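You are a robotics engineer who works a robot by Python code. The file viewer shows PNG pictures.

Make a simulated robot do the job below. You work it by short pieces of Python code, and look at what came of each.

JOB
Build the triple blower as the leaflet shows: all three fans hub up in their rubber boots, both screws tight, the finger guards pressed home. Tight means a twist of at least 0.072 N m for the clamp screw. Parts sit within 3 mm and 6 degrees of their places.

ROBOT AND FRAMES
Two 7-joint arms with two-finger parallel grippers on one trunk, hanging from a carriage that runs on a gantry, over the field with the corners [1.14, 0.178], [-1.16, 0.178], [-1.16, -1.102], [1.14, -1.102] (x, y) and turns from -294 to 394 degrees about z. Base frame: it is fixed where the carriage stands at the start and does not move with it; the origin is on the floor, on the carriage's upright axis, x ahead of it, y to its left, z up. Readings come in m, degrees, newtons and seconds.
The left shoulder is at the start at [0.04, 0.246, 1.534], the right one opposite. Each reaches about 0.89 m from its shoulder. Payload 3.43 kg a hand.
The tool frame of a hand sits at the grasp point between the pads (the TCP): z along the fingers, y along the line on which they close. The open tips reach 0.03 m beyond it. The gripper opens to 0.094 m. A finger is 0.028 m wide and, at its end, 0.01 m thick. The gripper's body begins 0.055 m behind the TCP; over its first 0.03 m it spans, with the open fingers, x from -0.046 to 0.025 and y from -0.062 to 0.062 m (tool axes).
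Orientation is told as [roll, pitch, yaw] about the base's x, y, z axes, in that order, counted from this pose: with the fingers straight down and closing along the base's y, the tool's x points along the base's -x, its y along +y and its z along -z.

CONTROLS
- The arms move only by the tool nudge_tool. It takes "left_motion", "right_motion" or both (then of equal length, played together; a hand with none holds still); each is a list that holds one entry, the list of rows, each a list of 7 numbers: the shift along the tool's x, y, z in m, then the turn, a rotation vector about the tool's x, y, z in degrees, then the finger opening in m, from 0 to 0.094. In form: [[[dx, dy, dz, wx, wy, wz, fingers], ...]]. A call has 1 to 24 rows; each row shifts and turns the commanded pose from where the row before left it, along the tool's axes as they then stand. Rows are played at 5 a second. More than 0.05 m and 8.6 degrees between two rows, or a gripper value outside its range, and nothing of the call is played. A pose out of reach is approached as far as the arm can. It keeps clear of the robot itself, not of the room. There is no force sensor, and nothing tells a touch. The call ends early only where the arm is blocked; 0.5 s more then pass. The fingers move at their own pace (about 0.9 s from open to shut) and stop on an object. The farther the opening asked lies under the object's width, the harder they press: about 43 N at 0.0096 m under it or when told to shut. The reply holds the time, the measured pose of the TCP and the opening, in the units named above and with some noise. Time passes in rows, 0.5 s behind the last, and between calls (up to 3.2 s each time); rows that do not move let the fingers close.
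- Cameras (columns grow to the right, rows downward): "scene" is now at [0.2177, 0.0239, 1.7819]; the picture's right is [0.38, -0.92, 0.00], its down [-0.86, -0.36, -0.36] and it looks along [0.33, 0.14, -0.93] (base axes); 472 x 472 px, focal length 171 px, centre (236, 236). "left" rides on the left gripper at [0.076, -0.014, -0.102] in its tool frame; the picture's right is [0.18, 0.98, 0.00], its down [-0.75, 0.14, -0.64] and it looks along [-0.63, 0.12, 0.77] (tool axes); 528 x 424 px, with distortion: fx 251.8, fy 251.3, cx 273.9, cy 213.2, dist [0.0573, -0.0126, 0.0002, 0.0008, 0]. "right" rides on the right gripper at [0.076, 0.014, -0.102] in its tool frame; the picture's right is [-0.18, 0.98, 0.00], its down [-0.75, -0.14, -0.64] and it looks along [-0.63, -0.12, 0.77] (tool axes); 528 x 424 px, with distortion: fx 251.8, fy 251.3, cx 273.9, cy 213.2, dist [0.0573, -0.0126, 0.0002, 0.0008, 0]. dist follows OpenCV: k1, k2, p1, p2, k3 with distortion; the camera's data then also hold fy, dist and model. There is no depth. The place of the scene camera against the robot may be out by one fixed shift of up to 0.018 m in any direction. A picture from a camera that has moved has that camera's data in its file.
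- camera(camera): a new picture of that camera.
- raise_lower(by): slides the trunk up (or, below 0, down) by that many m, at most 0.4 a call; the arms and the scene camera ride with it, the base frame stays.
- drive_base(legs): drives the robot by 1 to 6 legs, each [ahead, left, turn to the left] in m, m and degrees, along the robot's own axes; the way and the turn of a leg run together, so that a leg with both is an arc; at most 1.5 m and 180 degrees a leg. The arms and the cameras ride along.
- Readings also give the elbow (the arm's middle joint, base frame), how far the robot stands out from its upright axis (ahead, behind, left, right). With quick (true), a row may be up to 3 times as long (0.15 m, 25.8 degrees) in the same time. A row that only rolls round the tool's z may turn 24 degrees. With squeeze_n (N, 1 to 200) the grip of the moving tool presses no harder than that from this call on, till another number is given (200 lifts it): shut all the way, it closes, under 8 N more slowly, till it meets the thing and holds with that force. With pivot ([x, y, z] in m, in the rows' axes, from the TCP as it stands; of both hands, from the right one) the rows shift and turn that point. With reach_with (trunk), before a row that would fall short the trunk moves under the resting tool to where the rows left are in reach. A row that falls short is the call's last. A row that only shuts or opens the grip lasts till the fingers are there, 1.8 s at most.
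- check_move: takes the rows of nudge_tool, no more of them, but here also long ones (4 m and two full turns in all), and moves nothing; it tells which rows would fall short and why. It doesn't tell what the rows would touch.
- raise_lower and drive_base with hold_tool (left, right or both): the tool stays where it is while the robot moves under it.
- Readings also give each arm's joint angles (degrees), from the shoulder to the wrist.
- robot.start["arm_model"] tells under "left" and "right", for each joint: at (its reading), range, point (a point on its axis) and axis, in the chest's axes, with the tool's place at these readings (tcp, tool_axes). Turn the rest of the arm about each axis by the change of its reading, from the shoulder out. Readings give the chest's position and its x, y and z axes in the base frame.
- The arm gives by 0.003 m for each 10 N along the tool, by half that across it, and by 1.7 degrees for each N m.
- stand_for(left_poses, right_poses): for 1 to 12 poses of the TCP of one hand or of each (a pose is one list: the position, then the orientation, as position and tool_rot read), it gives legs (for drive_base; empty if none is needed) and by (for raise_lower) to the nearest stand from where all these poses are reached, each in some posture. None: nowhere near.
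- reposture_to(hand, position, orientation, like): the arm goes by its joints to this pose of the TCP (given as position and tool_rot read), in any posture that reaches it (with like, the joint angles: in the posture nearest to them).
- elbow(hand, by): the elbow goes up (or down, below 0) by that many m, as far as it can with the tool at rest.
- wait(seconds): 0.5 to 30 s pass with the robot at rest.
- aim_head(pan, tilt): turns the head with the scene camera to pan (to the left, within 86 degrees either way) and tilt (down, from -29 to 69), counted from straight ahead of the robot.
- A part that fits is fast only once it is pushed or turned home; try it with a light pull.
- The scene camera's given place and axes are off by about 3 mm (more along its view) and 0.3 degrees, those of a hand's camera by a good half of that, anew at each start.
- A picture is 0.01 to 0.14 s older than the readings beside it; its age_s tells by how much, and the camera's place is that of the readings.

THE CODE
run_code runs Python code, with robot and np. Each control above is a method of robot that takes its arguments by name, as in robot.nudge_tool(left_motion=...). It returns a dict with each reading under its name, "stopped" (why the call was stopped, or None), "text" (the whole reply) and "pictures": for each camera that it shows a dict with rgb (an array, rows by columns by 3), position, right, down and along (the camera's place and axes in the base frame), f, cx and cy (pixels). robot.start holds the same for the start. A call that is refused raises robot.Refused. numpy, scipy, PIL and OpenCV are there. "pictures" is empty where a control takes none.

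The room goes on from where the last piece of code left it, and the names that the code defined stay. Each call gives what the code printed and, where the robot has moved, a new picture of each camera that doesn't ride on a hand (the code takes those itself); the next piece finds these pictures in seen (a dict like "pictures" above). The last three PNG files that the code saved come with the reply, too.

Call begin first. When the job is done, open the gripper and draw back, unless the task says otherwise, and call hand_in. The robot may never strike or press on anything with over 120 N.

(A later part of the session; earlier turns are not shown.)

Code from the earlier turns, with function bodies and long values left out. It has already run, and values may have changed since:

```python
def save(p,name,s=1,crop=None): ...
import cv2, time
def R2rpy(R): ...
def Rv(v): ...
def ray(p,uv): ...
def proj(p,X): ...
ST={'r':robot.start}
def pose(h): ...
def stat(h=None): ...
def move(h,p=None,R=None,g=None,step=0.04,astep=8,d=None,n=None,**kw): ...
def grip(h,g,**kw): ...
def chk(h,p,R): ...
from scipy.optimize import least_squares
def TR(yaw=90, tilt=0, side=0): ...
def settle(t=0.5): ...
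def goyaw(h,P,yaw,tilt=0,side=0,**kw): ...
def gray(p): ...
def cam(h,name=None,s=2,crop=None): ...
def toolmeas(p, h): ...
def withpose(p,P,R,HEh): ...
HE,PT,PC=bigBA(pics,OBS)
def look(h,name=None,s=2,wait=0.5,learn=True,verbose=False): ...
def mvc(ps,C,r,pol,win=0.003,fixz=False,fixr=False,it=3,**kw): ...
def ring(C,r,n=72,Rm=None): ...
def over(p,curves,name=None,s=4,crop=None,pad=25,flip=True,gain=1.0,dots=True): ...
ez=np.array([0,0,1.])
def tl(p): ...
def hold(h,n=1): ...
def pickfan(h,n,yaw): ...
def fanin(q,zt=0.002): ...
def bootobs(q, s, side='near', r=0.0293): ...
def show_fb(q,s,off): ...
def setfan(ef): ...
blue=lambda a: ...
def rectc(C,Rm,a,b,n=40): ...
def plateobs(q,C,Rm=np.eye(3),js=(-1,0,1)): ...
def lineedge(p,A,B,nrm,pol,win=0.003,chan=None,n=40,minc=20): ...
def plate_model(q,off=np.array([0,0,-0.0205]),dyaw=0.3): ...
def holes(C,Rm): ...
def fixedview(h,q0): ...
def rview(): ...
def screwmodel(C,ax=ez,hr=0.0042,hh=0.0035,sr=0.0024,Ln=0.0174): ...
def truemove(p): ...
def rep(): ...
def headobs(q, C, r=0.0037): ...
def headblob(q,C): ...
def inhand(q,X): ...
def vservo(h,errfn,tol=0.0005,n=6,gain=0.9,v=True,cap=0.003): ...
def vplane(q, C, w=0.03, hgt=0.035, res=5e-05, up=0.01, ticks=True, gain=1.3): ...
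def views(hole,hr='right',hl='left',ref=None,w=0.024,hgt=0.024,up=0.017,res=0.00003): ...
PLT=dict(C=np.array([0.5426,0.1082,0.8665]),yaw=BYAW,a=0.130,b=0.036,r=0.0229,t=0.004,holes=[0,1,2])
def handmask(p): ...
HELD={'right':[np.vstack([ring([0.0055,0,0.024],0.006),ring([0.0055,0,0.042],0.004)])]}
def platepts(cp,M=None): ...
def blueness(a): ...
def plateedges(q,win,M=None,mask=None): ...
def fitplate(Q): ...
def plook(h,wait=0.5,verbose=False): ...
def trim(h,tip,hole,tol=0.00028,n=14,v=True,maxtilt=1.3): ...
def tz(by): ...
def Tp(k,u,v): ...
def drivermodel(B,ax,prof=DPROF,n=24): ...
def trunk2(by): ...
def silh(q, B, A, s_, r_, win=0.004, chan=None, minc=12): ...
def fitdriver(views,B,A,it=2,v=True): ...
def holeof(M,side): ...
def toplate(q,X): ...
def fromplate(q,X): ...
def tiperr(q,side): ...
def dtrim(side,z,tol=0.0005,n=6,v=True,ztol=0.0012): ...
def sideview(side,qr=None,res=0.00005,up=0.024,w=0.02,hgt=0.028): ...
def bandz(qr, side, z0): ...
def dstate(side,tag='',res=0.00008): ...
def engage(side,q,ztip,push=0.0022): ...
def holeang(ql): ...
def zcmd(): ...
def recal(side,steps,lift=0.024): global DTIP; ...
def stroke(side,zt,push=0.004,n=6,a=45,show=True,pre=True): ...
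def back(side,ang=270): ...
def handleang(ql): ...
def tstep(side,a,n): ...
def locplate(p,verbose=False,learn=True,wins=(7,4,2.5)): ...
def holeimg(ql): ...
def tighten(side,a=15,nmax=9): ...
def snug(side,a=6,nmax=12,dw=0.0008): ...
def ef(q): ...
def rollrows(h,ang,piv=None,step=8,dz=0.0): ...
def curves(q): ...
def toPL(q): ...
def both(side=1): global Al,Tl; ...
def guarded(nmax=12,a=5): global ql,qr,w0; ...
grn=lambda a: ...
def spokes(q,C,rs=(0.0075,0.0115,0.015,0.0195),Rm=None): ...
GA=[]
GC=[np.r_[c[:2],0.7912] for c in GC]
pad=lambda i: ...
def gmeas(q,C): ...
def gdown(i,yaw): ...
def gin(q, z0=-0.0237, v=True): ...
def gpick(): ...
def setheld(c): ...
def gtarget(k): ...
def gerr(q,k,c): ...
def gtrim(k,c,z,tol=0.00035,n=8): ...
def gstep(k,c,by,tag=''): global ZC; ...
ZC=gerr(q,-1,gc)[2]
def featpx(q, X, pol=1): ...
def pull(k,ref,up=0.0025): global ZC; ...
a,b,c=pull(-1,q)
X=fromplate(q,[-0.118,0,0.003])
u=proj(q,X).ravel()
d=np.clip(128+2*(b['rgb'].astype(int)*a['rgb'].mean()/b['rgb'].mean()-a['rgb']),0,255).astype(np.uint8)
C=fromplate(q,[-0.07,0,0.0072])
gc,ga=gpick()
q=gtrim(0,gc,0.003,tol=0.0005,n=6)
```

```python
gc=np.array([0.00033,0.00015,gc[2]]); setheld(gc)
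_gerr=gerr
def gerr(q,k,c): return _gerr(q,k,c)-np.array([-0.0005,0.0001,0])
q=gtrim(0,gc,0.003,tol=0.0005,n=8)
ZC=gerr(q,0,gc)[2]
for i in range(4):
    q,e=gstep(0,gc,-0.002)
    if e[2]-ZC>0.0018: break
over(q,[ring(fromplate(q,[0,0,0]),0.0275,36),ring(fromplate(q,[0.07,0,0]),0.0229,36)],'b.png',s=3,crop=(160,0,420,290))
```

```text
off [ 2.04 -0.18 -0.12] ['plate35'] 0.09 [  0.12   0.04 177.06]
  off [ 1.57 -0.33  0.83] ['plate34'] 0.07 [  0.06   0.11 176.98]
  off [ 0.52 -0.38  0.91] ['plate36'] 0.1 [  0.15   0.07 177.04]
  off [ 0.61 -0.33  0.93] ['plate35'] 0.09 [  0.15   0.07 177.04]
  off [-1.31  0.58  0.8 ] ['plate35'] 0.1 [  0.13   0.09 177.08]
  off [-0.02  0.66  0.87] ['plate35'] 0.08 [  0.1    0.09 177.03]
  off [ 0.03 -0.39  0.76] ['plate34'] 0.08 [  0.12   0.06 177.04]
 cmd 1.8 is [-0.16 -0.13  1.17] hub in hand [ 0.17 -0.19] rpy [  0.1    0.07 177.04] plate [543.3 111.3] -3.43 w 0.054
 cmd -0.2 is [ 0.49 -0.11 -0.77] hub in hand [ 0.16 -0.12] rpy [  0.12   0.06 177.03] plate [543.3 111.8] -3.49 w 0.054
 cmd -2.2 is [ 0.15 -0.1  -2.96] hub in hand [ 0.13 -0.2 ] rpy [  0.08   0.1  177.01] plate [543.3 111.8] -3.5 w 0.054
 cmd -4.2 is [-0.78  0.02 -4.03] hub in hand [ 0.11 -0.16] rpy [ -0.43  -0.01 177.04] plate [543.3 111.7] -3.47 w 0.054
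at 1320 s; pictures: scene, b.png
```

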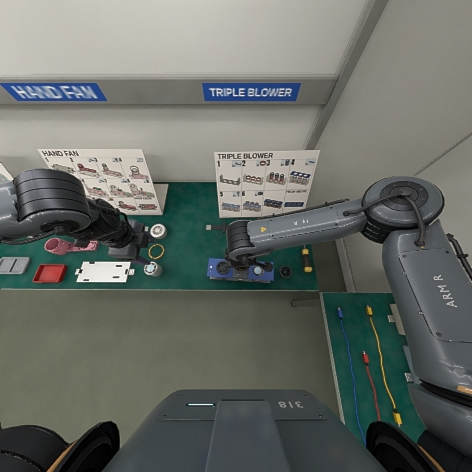

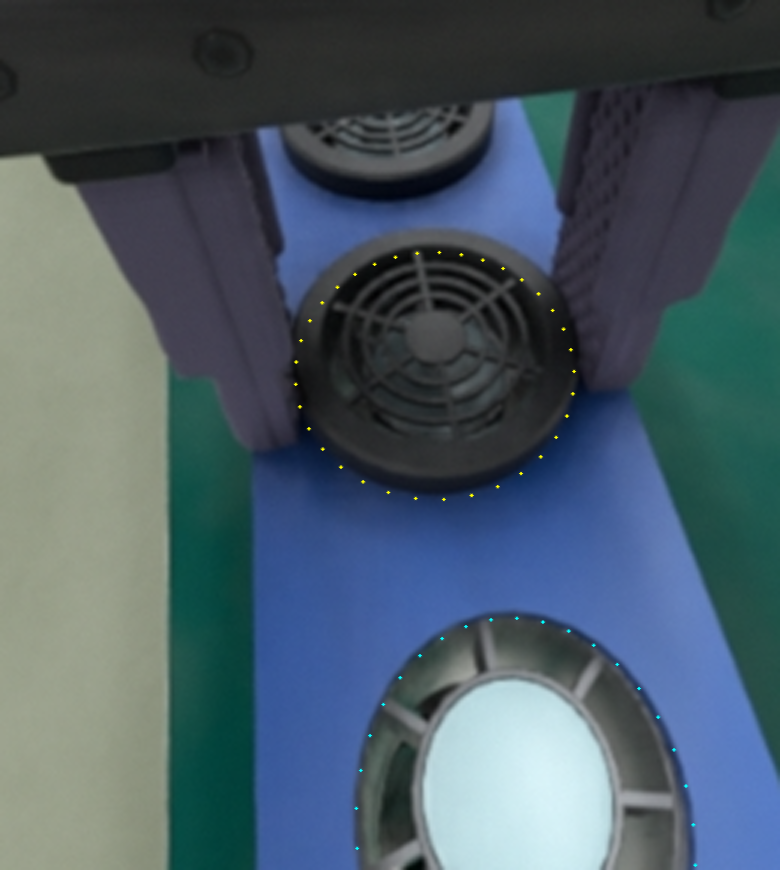

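```python
for i in range(4):
    q,e=gstep(0,gc,-0.002)
    if e[2]-ZC>0.007: break
a,b,c=pull(0,q)
d=np.clip(128+2*(b['rgb'].astype(int)*a['rgb'].mean()/b['rgb'].mean()-a['rgb']),0,255).astype(np.uint8)
save(np.rot90(d[:290,100:480],2),'a.png',2.5)
```

```text
cmd -6.2 is [-0.03 -0.   -4.28] hub in hand [ 0.27 -0.29] rpy [ -0.26   0.02 177.01] plate [543.3 111.5] -3.49 w 0.054
 cmd -8.2 is [ 0.11 -0.08 -4.43] hub in hand [ 0.35 -0.18] rpy [  0.01   0.05 177.08] plate [543.3 111.2] -3.49 w 0.0539
 cmd -10.2 is [ 0.1  -0.03 -4.45] hub in hand [ 0.31 -0.32] rpy [  0.02   0.05 177.08] plate [543.3 111.1] -3.45 w 0.0539
 cmd -12.2 is [ 0.09  0.01 -4.45] hub in hand [ 0.39 -0.24] rpy [  0.02   0.04 177.09] plate [543.3 111.1] -3.42 w 0.054
tool z [np.float64(896.62), np.float64(898.13), np.float64(896.4)]
at 1328 s; pictures: scene, a.png
```

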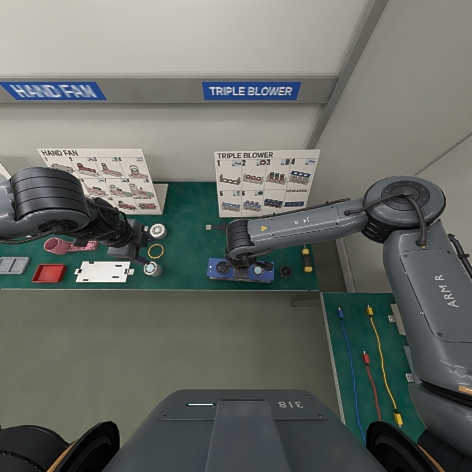

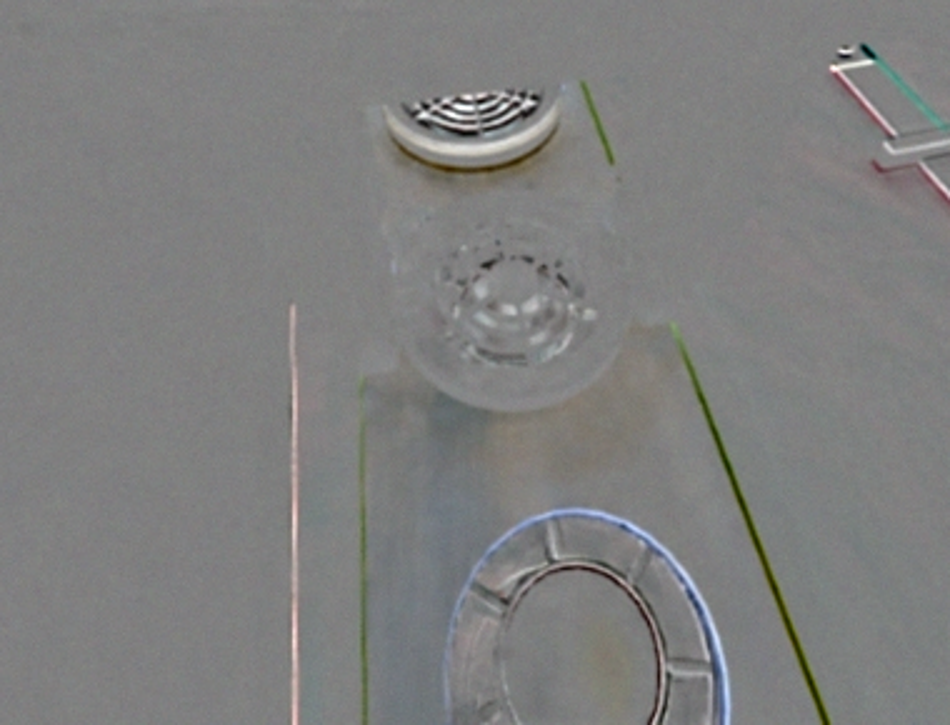

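```python
grip('right',0.062); tz(0.0022); 
q=plook('right'); zt=q['tool'][0][2]; print('tool z',zt)
grip('right',0,squeeze_n=35); hold('right',2)
q=plook('right'); z0=0.8669+0.0072-q['tool'][0][2]; print(z0); c_,a_=gin(q,z0)
gc=np.array([0.0003,0.0001,z0]); ZC=gerr(q,0,gc)[2]; print(ZC)
for i in range(5):
    q,e=gstep(0,gc,-0.002)
    if e[2]-ZC>0.008: break
a,b,c=pull(0,q)
def diffim(a,b): return np.rot90(np.clip(128+2*(b['rgb'].astype(int)*a['rgb'].mean()/b['rgb'].mean()-a['rgb']),0,255).astype(np.uint8)[:290,100:480],2)
save(diffim(a,b),'a.png',2.5)
```

```text
tool z 0.8986507535654901
-0.024574204027530744
in hand hub [  1.01   0.37 -24.57] (np.float64(0.00666), 0.32, 48) rim near [  0.1    0.61 -23.77] (np.float64(0.02141), 0.25, 42) far [ -0.04   0.08 -23.77] (np.float64(0.0219), 0.04, 60) spokes -0.8 w 0.0541
-0.004000432357376127
 cmd -6.0 is [-0.87 -0.01 -3.88] hub in hand [-0.29 -0.06] rpy [  0.13   0.13 177.11] plate [543.3 111.4] -3.43 w 0.0541
 cmd -8.0 is [-0.85  0.02 -3.92] hub in hand [-0.22 -0.06] rpy [  0.13   0.14 177.12] plate [543.3 111.4] -3.4 w 0.0541
 cmd -10.0 is [-0.88 -0.01 -3.9 ] hub in hand [0.54 0.28] rpy [  0.13   0.15 177.12] plate [543.3 111.4] -3.42 w 0.0541
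 cmd -12.0 is [-0.57 -0.   -3.95] hub in hand [0.5  0.64] rpy [  0.2    0.12 177.16] plate [543.4 111.8] -3.37 w 0.0541
tool z [np.float64(898.67), np.float64(901.2), np.float64(898.03)]
at 1340 s; pictures: scene, a.png
```

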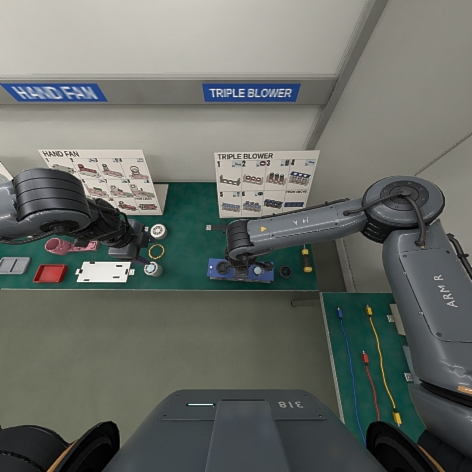

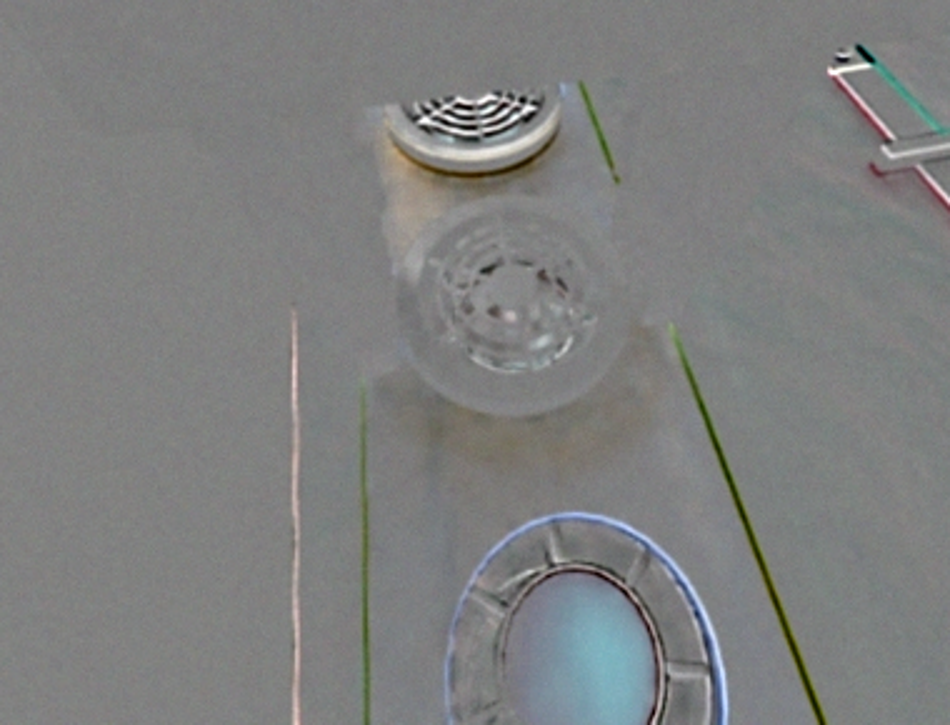

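```python
PH=[]
for i in range(6):
    q,e=gstep(0,gc,-0.0027); PH.append(q)
    if e[2]-ZC>0.0145: break
a,b,c=pull(0,q)
save(np.hstack([diffim(PH[0],PH[-1]),diffim(a,b)]),'a.png',2)
```

```text
cmd -6.6 is [-0.63  0.03 -4.09] hub in hand [-0.23  0.  ] rpy [  0.11   0.08 177.09] plate [543.3 111.3] -3.44 w 0.0541
 cmd -9.3 is [-0.74  0.09 -4.15] hub in hand [0.61 0.06] rpy [  0.11   0.08 177.1 ] plate [543.3 111.3] -3.45 w 0.0541
 cmd -12.0 is [-0.84  0.18 -4.04] hub in hand [0.55 0.23] rpy [  0.16   0.05 177.1 ] plate [543.3 111.2] -3.43 w 0.0541
 cmd -14.7 is [-1.59  0.22 -5.54] hub in hand [0.87 0.01] rpy [  0.11   0.04 177.11] plate [543.3 111. ] -3.46 w 0.0541
 cmd -17.4 is [-1.61  0.26 -6.02] hub in hand [ 0.88 -0.24] rpy [  0.01  -0.   177.06] plate [543.3 111.2] -3.51 w 0.0541
 cmd -20.1 is [-1.61  0.3  -6.03] hub in hand [ 0.77 -0.29] rpy [  0.01  -0.   177.06] plate [543.3 111.2] -3.49 w 0.0541
tool z [np.float64(896.1), np.float64(899.07), np.float64(896.78)]
at 1351 s; pictures: scene, a.png
```

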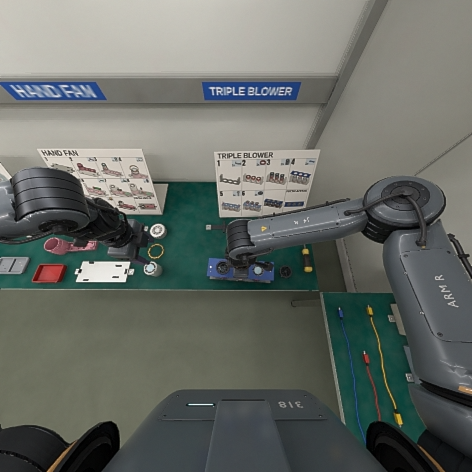

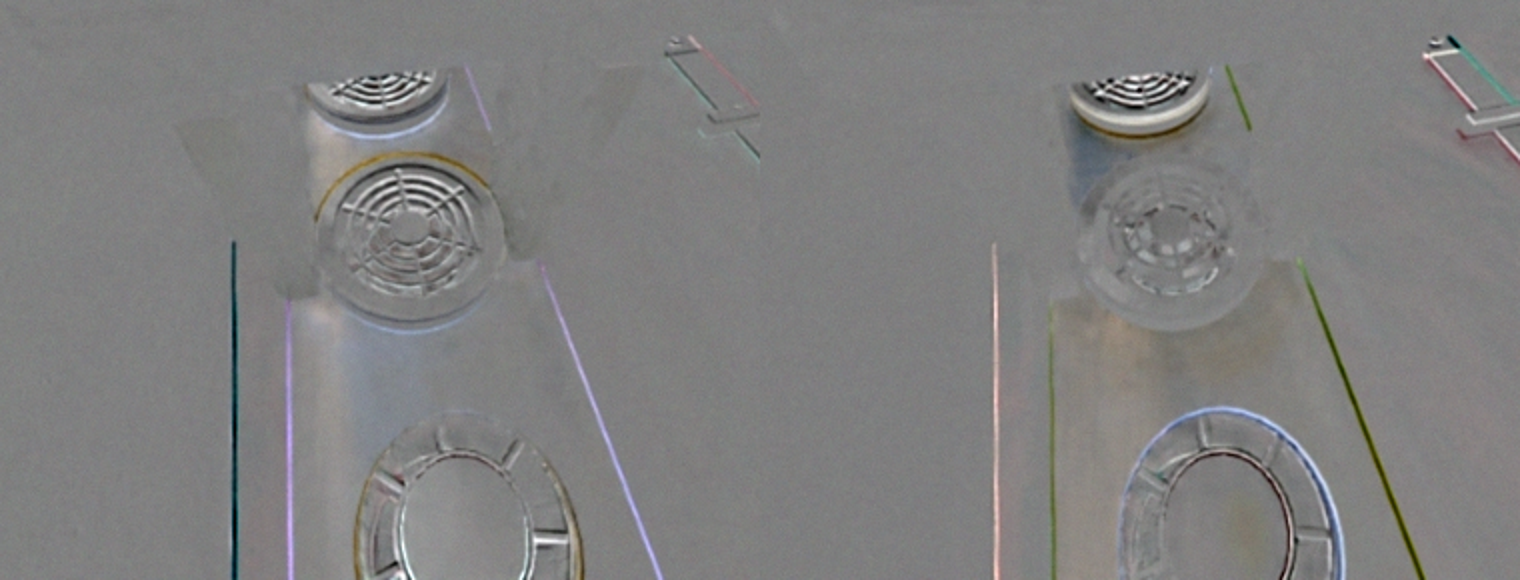

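```python
tz(0.008)
move('right',d=[0,0,0.06],step=0.015)
q=plook('right',verbose=True); save(np.rot90(q['rgb'][:290,140:420],2),'b.png',3)
move('right',[0.62,0.16,1.0],TR(180,0))
move('right',[0.60,0.16,1.0],TR(180,45))
stat()
r=chk('left',[0.38,0.16,1.045],TR(0,80))
```

```text
locplate right [-0.11  0.01 -0.17  0.   -0.    0.    1.   -0.08 -0.09] [20 50  0] res 0.08
left [0.248, 0.1325, 1.0646] [0.0, -0.3, 0.1] w 0.0602 q [121.3, 57.3, -122.8, 127.5, -75.2, 9.6, 66.2] err mm [-2.   2.5  0.5]
right [0.602, 0.1616, 1.0008] [0.0, -44.9, -180.0] w 0.0541 q [88.7, 51.3, -110.0, 118.7, -30.8, 8.5, 65.5] err mm [2.  1.6 0.8]
every row is in reach
at 1357 s; pictures: scene, b.png
```

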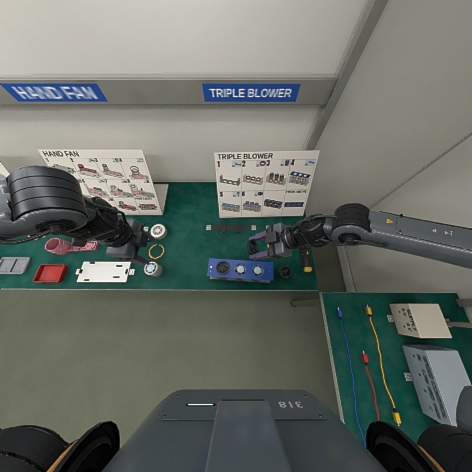

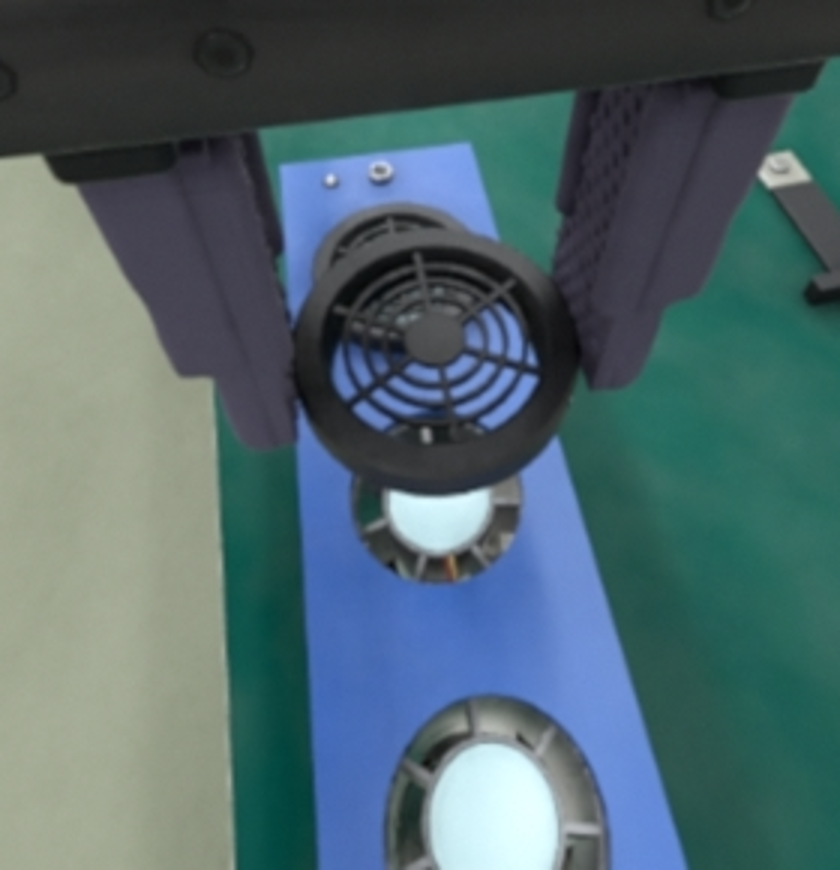

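```python
move('left',[0.36,0.17,1.06],TR(0,45),g=0.094)
move('left',[0.44,0.17,1.04],TR(0,80))
print(ST['r']['left_elbow']); stat('left')
move('left',[0.51,0.17,1.035],TR(0,80),step=0.02); settle(0.5)
def lview(name,gain=1.8,s=9):
    p=cam('left'); Pl,Rl=toolmeas(p,'left'); Pr,Rr=toolmeas(p,'right'); p=withpose(p,Pl,Rl,HE['left'])
    C=Pr+Rr[:,2]*0.028; u=proj(p,C).ravel().astype(int); print(u,np.linalg.norm(C-p['position']))
    im=over(p,[],None,s,crop=(max(0,u[0]-60),max(0,u[1]-50),u[0]+60,u[1]+50),gain=gain)
    if name: save(im,name)
    return p
p=lview('a.png')
```

```text
[0.0142, -0.0267, 1.249]
left [0.4377, 0.1729, 1.0406] [-0.2, -80.4, -0.2] w 0.0937 q [77.8, 60.1, -113.6, 109.9, 3.8, 37.7, 59.9] err mm [-2.3  2.9  0.6]
[262 169] 0.15286636524528308
at 1361 s; pictures: scene, a.png
```

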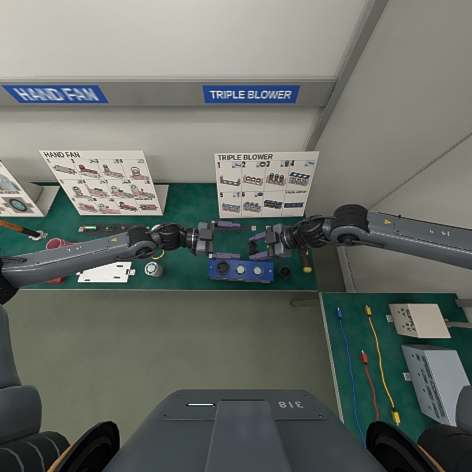

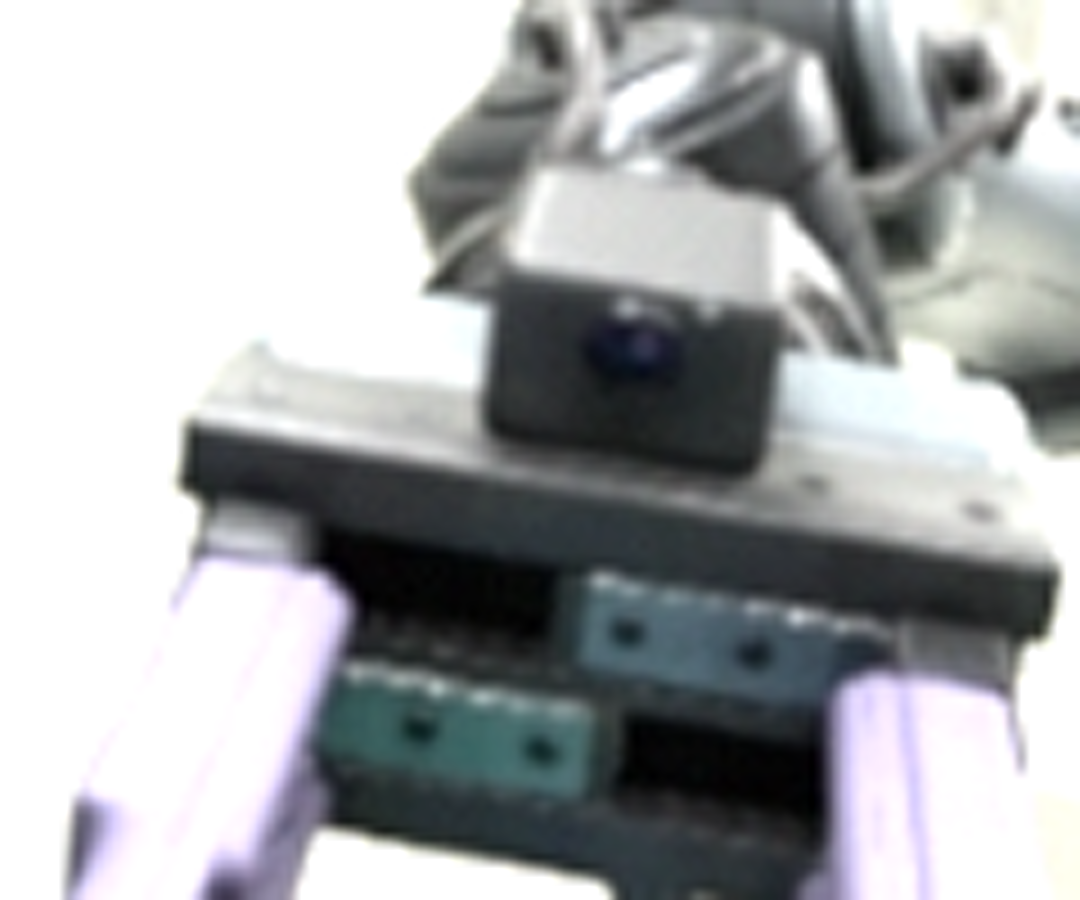

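```python
def lview(name,gain=1.5,s=9):
    p=cam('left'); Pl,Rl=toolmeas(p,'left'); Pr,Rr=pose('right'); p=withpose(p,Pl,Rl,HE['left'])
    C=Pr+Rr[:,2]*0.028; u=proj(p,C).ravel().astype(int); print(u,np.linalg.norm(C-p['position']))
    im=over(p,[],None,s,crop=(max(0,u[0]-60),max(0,u[1]-50),u[0]+60,u[1]+50),gain=gain)
    if name: save(im,name)
    return p
p=lview('a.png')
move('right',[0.615,0.16,1.004],TR(180,8)); settle(0.5)
p2=lview('b.png')
```

```text
[266  74] 0.18793091180737165
[268  67] 0.22013292372136925
at 1363 s; pictures: scene, a.png, b.png
```

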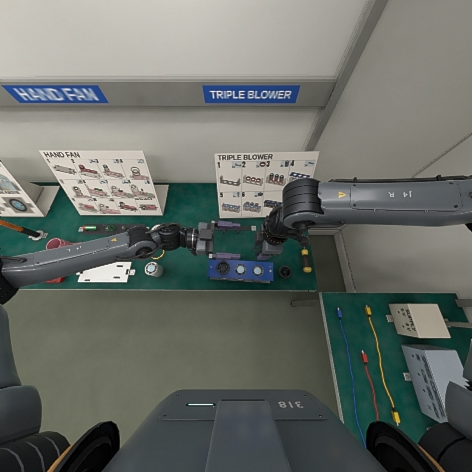

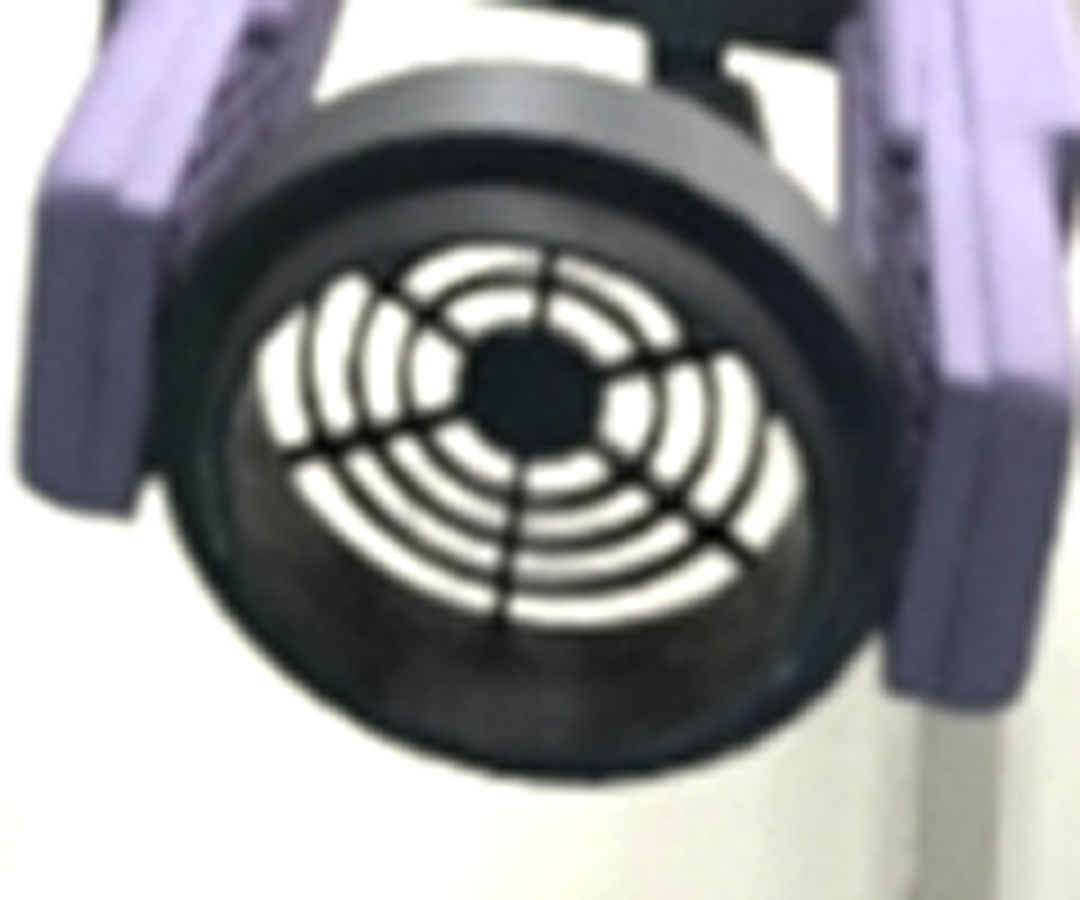

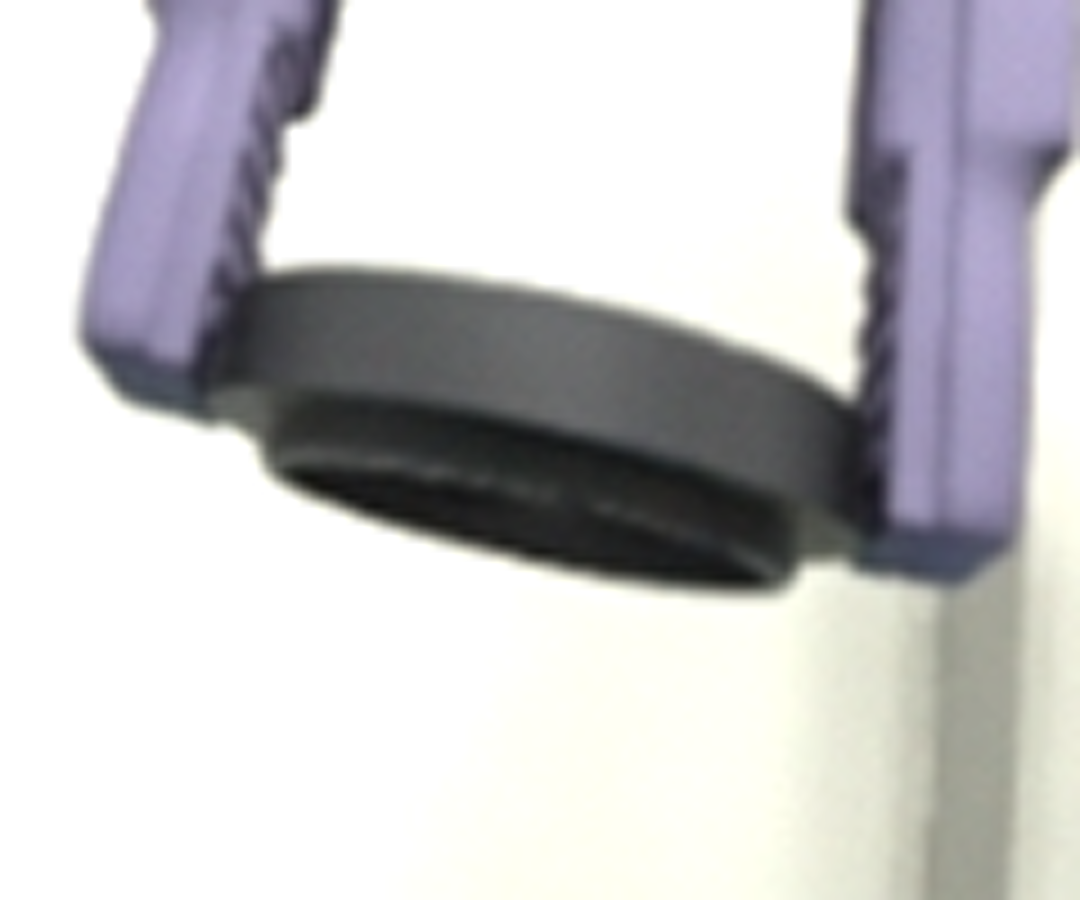

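```python
move('left',[0.40,0.17,1.05],TR(0,70)); move('left',[0.25,0.13,1.07],TR(0))
goyaw('right',gtarget(0)+ez*0.075,180+PLT['yaw']+0.6)
q=plook('right',verbose=True); q=plook('right',verbose=True)
z0=-0.0226; c_,a_=gin(q,z0)
t=tl(q); o2=mvc([t],np.array([0,0,z0+0.0008]),0.0217,+1,win=0.0025,fixz=True,side='far',half=70,mask=False); print(o2)
over(t,[ring(np.r_[o2[0][:2],z0+0.0008],0.0265,36),ring(np.r_[o2[0][:2],z0],0.006,12),ring(np.r_[o2[0][:2],z0-0.0072],0.0275,36)],'a.png',s=6,pad=30,gain=1.5)
```

```text
locplate right [ 0.02  0.09 -0.03  0.   -0.   -0.   -0.21 -0.84  0.03] [17 47  0] res 0.09
locplate right [ 0.02  0.07 -0.1   0.    0.   -0.   -0.15 -0.59  0.02] [17 47  0] res 0.08
in hand hub [  1.15   0.39 -22.6 ] (np.float64(0.00695), 0.25, 47) rim near [  2.2    0.42 -21.8 ] (np.float64(0.02112), 0.3, 46) far [ -0.27   0.06 -21.8 ] (np.float64(0.02191), 0.05, 60) spokes -23.5 w 0.0541
(array([-0.0003,  0.0001, -0.0218]), np.float64(0.02191), 0.05, 60)
at 1369 s; pictures: scene, a.png
```

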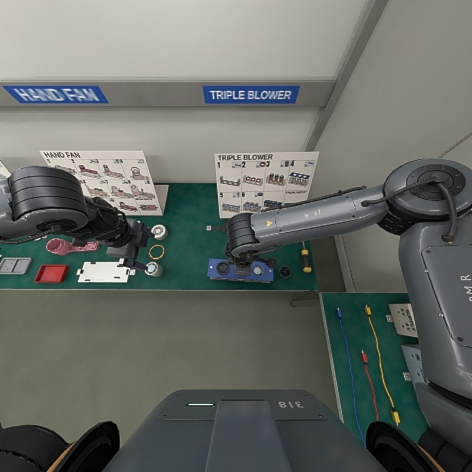

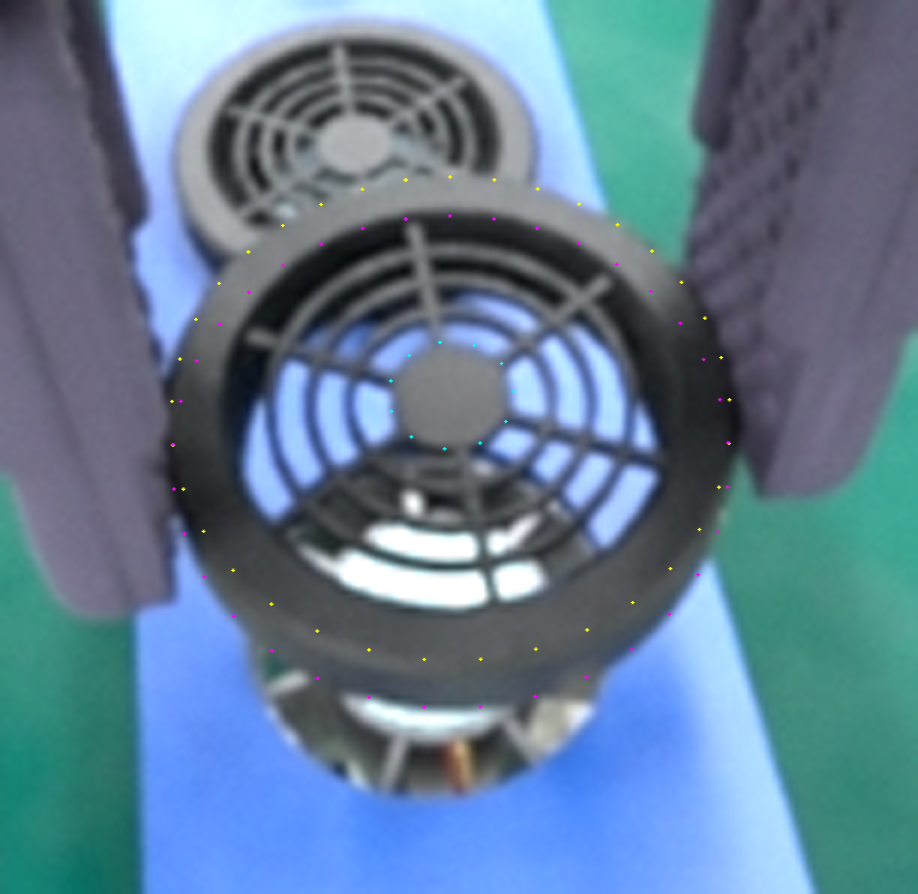

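```python
gc=np.array([-0.0002,0.00007,-0.0226]); ga=-0.6; setheld(gc)
q=gtrim(0,gc,0.0015,tol=0.0005,n=8)
def g8(p): 
    g=gray(p); g=g-cv2.GaussianBlur(g,(0,0),6); return np.clip(128+g*60/ max(20,np.median(gray(p)))*2,0,255).astype(np.uint8)
def mktrack(q,regs):
    hm=handmask(q); pts=[];X=[]
    for C,r in regs:
        m=np.zeros((424,528),np.uint8); cv2.fillConvexPoly(m,cv2.convexHull(np.clip(proj(q,ring(C,r)),-500,1000).astype(np.int32)),255); m[cv2.dilate(hm,np.ones((7,7),np.uint8))>0]=0; m[:8]=0
        f=cv2.goodFeaturesToTrack(g8(q),25,0.05,5,mask=m)
        if f is None: continue
        f=f.reshape(-1,2); v=ray(q,f); pts.append(f); X.append(q['position']+v*((C[2]-q['position'][2])/v[:,2])[:,None])
    return dict(q=q,uv=np.vstack(pts).astype(np.float32),X=np.vstack(X),n=[len(p) for p in pts])
def track(T,p,rs=0.08):
    q=T['q']; u,st,_=cv2.calcOpticalFlowPyrLK(g8(q),g8(p),T['uv'],None,winSize=(13,13),maxLevel=2); ok=st.ravel()>0
    P,R=q['tool']
    def f(d):
        r=(proj(withpose(q,P+d[:3]/1000,Rv(d[3:])@R,HE[q['h']]),T['X'][ok])-u[ok]).ravel()/0.15
        return np.r_[np.sign(r)*np.sqrt(2*(np.sqrt(1+r*r)-1)),d[3:]/rs]
    return least_squares(f,np.zeros(6)).x
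ZC=gerr(q,0,gc)[2]; z00=ZC
T=mktrack(q,[(fromplate(q,[-0.07,0,0.0075]),0.021),(fromplate(q,[0.07,0,-0.005]),0.021)]); print(T['n'])
for by in [-0.002]+[-0.0006]*8:
    tz(by); ZC+=by; p=cam('right'); d=track(T,p); print('cmd %.2f is %.2f lag %.2f'%(ZC*1000,z00*1000+d[2],z00*1000+d[2]-ZC*1000),d.round(2))
```

```text
off [ 3.43  1.79 40.94] ['plate63'] 0.1 [  0.01  -0.03 177.31]
  off [-0.34 -0.57 -0.2 ] ['plate32'] 0.09 [  0.03  -0.07 177.34]
  off [-0.39 -0.5  -0.19] ['plate32'] 0.1 [  0.03  -0.07 177.34]
  off [ 1.05  0.54 -0.23] ['plate34'] 0.09 [ -0.    -0.07 177.34]
  off [-0.32  0.41 -1.28] ['plate32'] 0.1 [  0.01   0.   177.29]
  off [-0.95 -0.54  0.65] ['plate34'] 0.07 [  0.02  -0.07 177.3 ]
  off [-0.95 -0.52  0.68] ['plate34'] 0.1 [  0.02  -0.07 177.3 ]
  off [1.09 0.57 0.62] ['plate34'] 0.08 [  0.01  -0.01 177.3 ]
[13]
cmd 0.12 is -0.47 lag -0.59 [-0.    0.08 -2.59 -0.01  0.01 -0.04]
cmd -0.48 is -0.26 lag 0.22 [ 0.04  0.11 -2.38 -0.01  0.   -0.02]
cmd -1.08 is -1.29 lag -0.20 [-0.46 -0.1  -3.4  -0.01  0.   -0.04]
cmd -1.68 is -1.38 lag 0.30 [-0.41 -0.18 -3.5  -0.01  0.01 -0.02]
cmd -2.28 is -2.21 lag 0.07 [-0.38 -0.45 -4.33 -0.01  0.   -0.03]
cmd -2.88 is -3.18 lag -0.30 [-0.38 -0.49 -5.3  -0.01  0.02 -0.01]
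cmd -3.48 is -3.35 lag 0.13 [-0.38 -0.52 -5.47 -0.01  0.02 -0.01]
cmd -4.08 is -4.09 lag -0.01 [-1.22 -0.43 -6.21 -0.    0.   -0.04]
cmd -4.68 is -3.91 lag 0.77 [-1.21 -0.44 -6.03 -0.    0.   -0.05]
at 1388 s; pictures: scene
```

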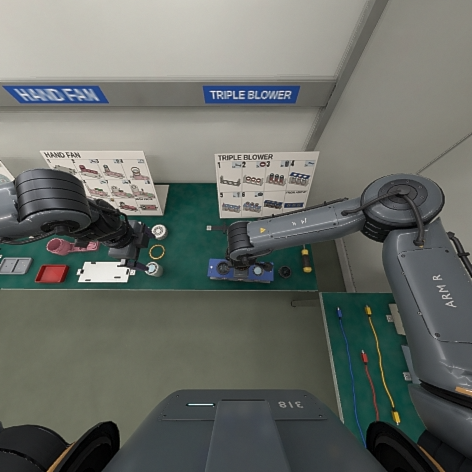

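```python
grip('right',0.066); HELD['right']=[]; PLT['holes']=[2]
move('right',d=[0,0,0.016],step=0.008)
grip('right',0.039)
q=plook('right',verbose=True); e=toplate(q,q['tool'][0]); print((e*1000).round(2),q['w'])
move('right',d=Rv([0,0,PLT['yaw']])@np.array([-e[0]-0.0005,-e[1],0.008+0.0295+0.002-e[2]]))
q=plook('right'); e=toplate(q,q['tool'][0]); print((e*1000).round(2)); q00=q; ZC=e[2]
for by in [-0.003]*6:
    tz(by); ZC+=by; q=plook('right',0); e=toplate(q,q['tool'][0]); print('cmd %.1f'%(ZC*1000),(e*1000).round(2),'force %.0f'%((e[2]-ZC)/0.0003),q['w'],R2rpy(q['tool'][1]).round(2))
    if e[2]-ZC>0.0135: break
save(np.hstack([np.rot90(x['rgb'][:290,150:410],2) for x in (q00,q)]),'a.png',2.8)
tz(e[2]+0.003-ZC)
```

```text
locplate right [-0.   -0.01  0.26  0.   -0.01 -0.    0.    0.05  0.09] [ 0 32  0] res 0.1
[-0.03  1.05 45.44] 0.039
[-0.33  0.04 39.48]
cmd 36.5 [-0.26  0.2  38.83] force 8 0.039 [  0.09  -0.05 177.06]
cmd 33.5 [-0.26  0.24 38.77] force 18 0.039 [  0.1    0.01 177.06]
cmd 30.5 [-0.27  0.28 38.74] force 28 0.039 [  0.11   0.   177.06]
cmd 27.5 [-0.26  0.29 38.75] force 38 0.039 [  0.12   0.01 177.06]
cmd 24.5 [-0.27  0.22 38.71] force 47 0.039 [  0.13   0.01 177.07]
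at 1400 s; pictures: scene, a.png
```

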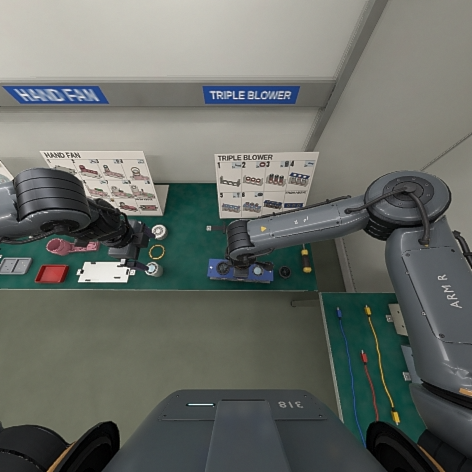

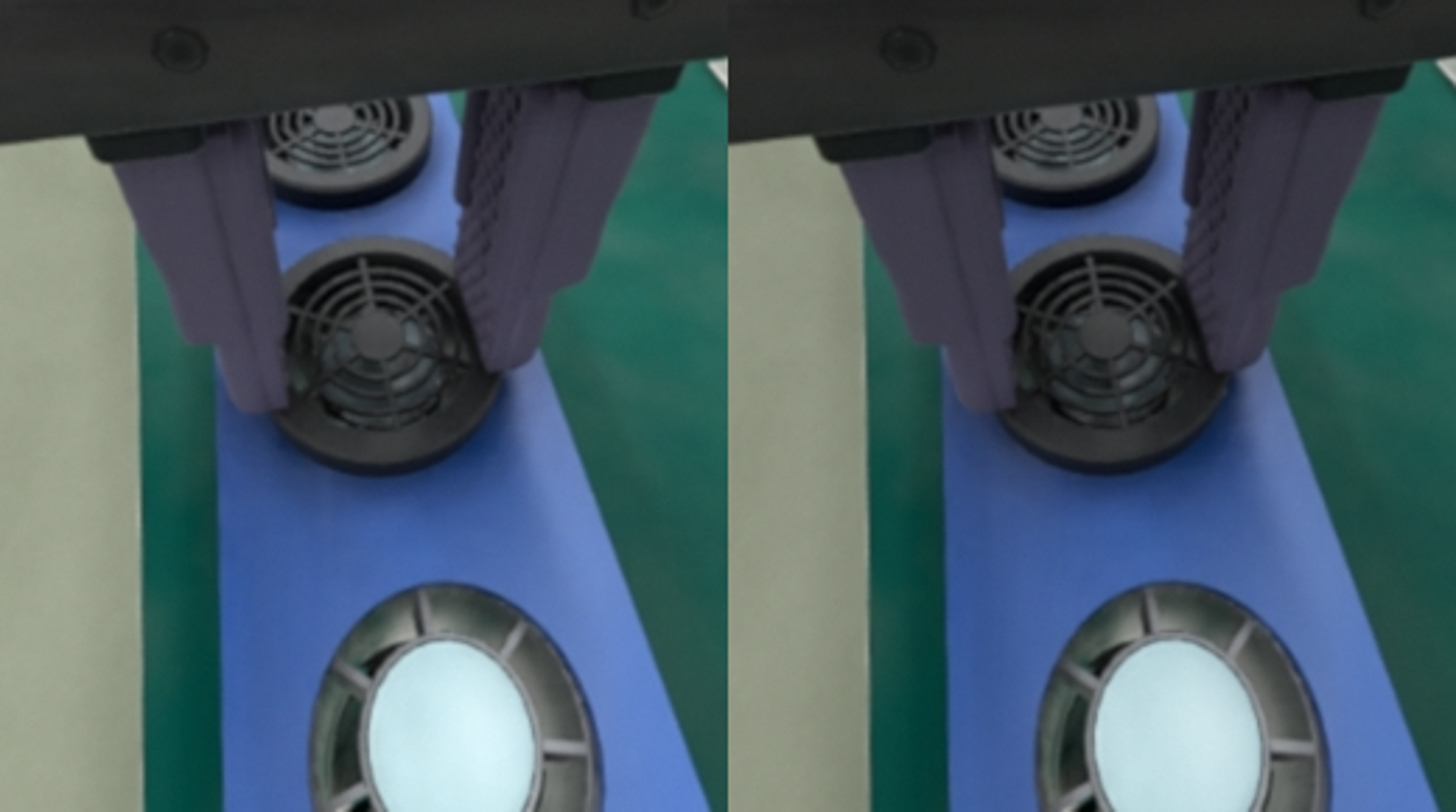

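```python
def lightpull(k,N,up=0.003,name='a.png'):
    grip('right',0.062,squeeze_n=30)
    for i in range(3):
        q=plook('right'); e=toplate(q,q['tool'][0])-[0.07*k-0.0005,0,0.0325]
        if np.abs(e).max()<0.0007: break
        if np.abs(e[:2]).max()>0.004: raise RuntimeError('off')
        move('right',d=-Rv([0,0,PLT['yaw']])@e*0.85,step=0.005)
    print('at',(e*1000).round(2))
    grip('right',0,squeeze_n=N); hold('right',5); a=plook('right')
    tz(up); b=plook('right',0)
    print('w',a['w'],b['w'],'tool z',round(toplate(a,a['tool'][0])[2]*1000,2),round(toplate(b,b['tool'][0])[2]*1000,2))
    # the guard's grille and rim in the picture: do they stay with the hand or with the plate?
    C=fromplate(a,[0.07*k,0,0.0075]); th=np.radians(np.linspace(120,240,25))+np.radians(a['M']['yaw'])
    out=[]
    for p in (a,b):
        t=tl(p); o=mvc([t],np.array([0,0,0.008-toplate(a,a['tool'][0])[2]]),0.0219,+1,win=0.003,fixz=True,fixr=True,side='far',half=60,mask=False); out.append(o[0][0]*1000)
    print('far rim x in hand %.2f -> %.2f (left behind would be about %+.2f)'%(out[0],out[1],-up*1000*0.098/0.126))
    save(diffim(a,b),name,2.2); return a,b
a,b=lightpull(0,2)
```

```text
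at [ 0.13 -0.69 -0.12]
w 0.0547 0.0547 tool z 32.56 34.27
far rim x in hand 0.94 -> -0.34 (left behind would be about -2.33)
at 1409 s; pictures: scene, a.png
```

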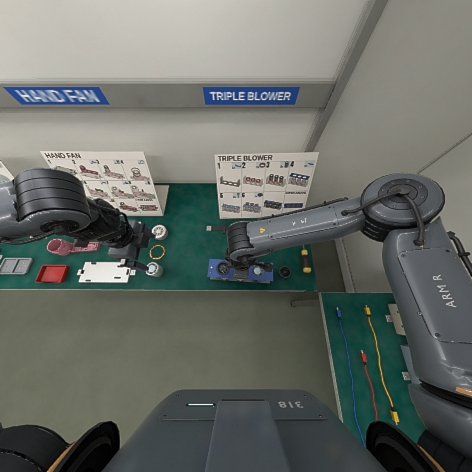

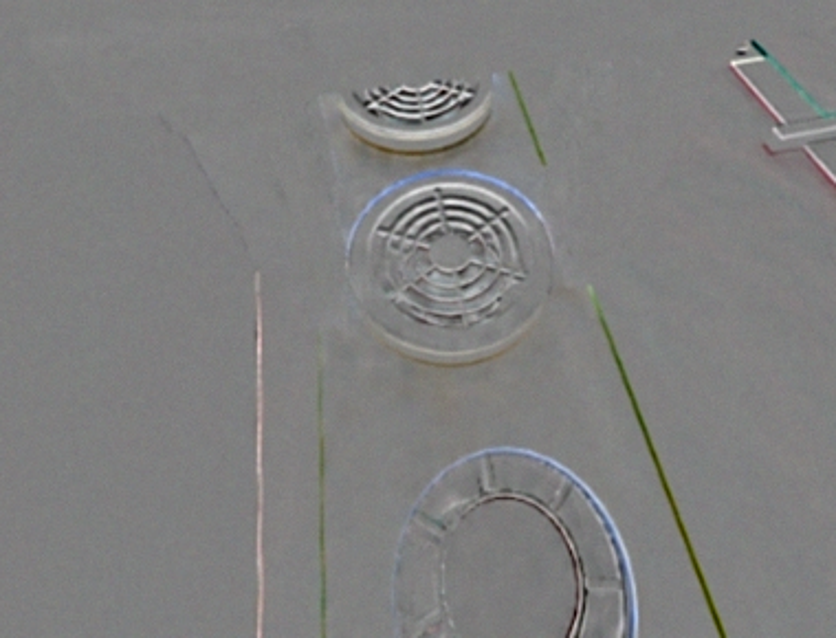

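```python
a,b=lightpull(0,5,up=0.004)
```

```text
at [-0.61 -0.12  0.57]
w 0.0545 0.0545 tool z 33.16 37.09
far rim x in hand -0.01 -> -0.51 (left behind would be about -3.11)
at 1417 s; pictures: scene, a.png
```

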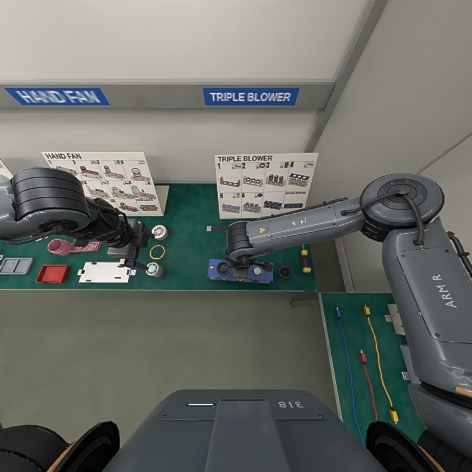

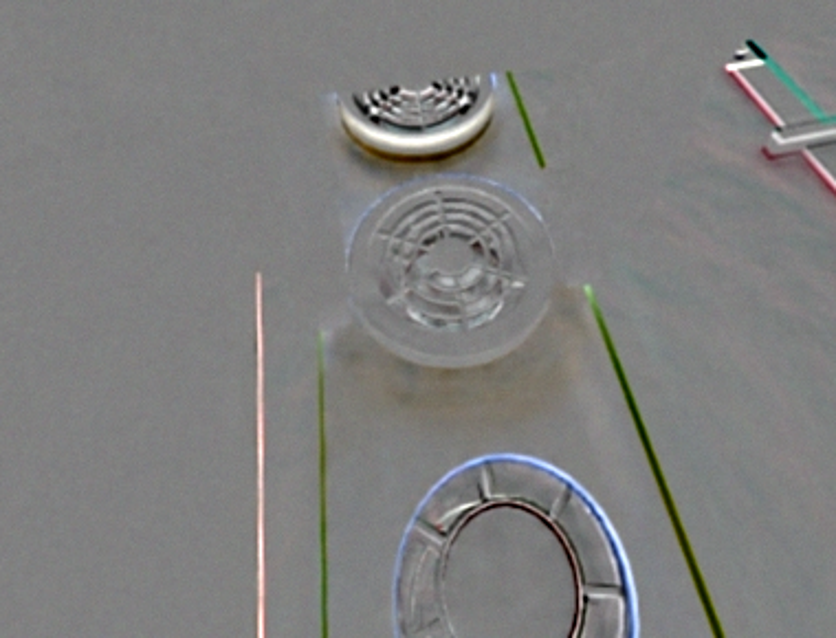

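```python
def presson(k,F=30,v=True):
    grip('right',0.066,squeeze_n=30)
    q=plook('right'); e=toplate(q,q['tool'][0])
    if e[2]<0.043: move('right',d=[0,0,0.046-e[2]],step=0.008)
    grip('right',0.039)
    for i in range(3):
        q=plook('right'); e=toplate(q,q['tool'][0])-[0.07*k-0.0005,0,0.0425]
        if np.abs(e[:2]).max()>0.005: raise RuntimeError('off')
        if np.abs(e).max()<0.0012: break
        move('right',d=-Rv([0,0,PLT['yaw']])@e*0.9,step=0.005)
    zc=e[2]+0.0425
    for i in range(7):
        tz(-0.003); zc-=0.003; q=plook('right',0); e=toplate(q,q['tool'][0]); f=(e[2]-zc)/0.0003
        if v: print('  cmd %.1f'%(zc*1000),((e-[0.07*k,0,0])*1000).round(2),'force %.0f'%f,R2rpy(q['tool'][1]).round(2))
        if f>F-5: break
    tz(e[2]+0.004-zc)
tz(-0.004); presson(0,32)
a,b=lightpull(0,2,up=0.004)
```

```text
cmd 39.3 [-0.59 -0.58 39.27] force -0 [ -0.12   0.   177.03]
  cmd 36.3 [-0.59 -0.46 38.78] force 8 [ -0.02   0.02 177.08]
  cmd 33.3 [-0.   -0.41 38.7 ] force 18 [ -0.04   0.05 177.12]
  cmd 30.3 [-0.05 -0.47 38.68] force 28 [ -0.02   0.05 177.12]
at [-0.48 -0.04  0.27]
w 0.0546 0.0546 tool z 32.81 37.44
far rim x in hand 0.55 -> 1.47 (left behind would be about -3.11)
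at 1438 s; pictures: scene, a.png
```

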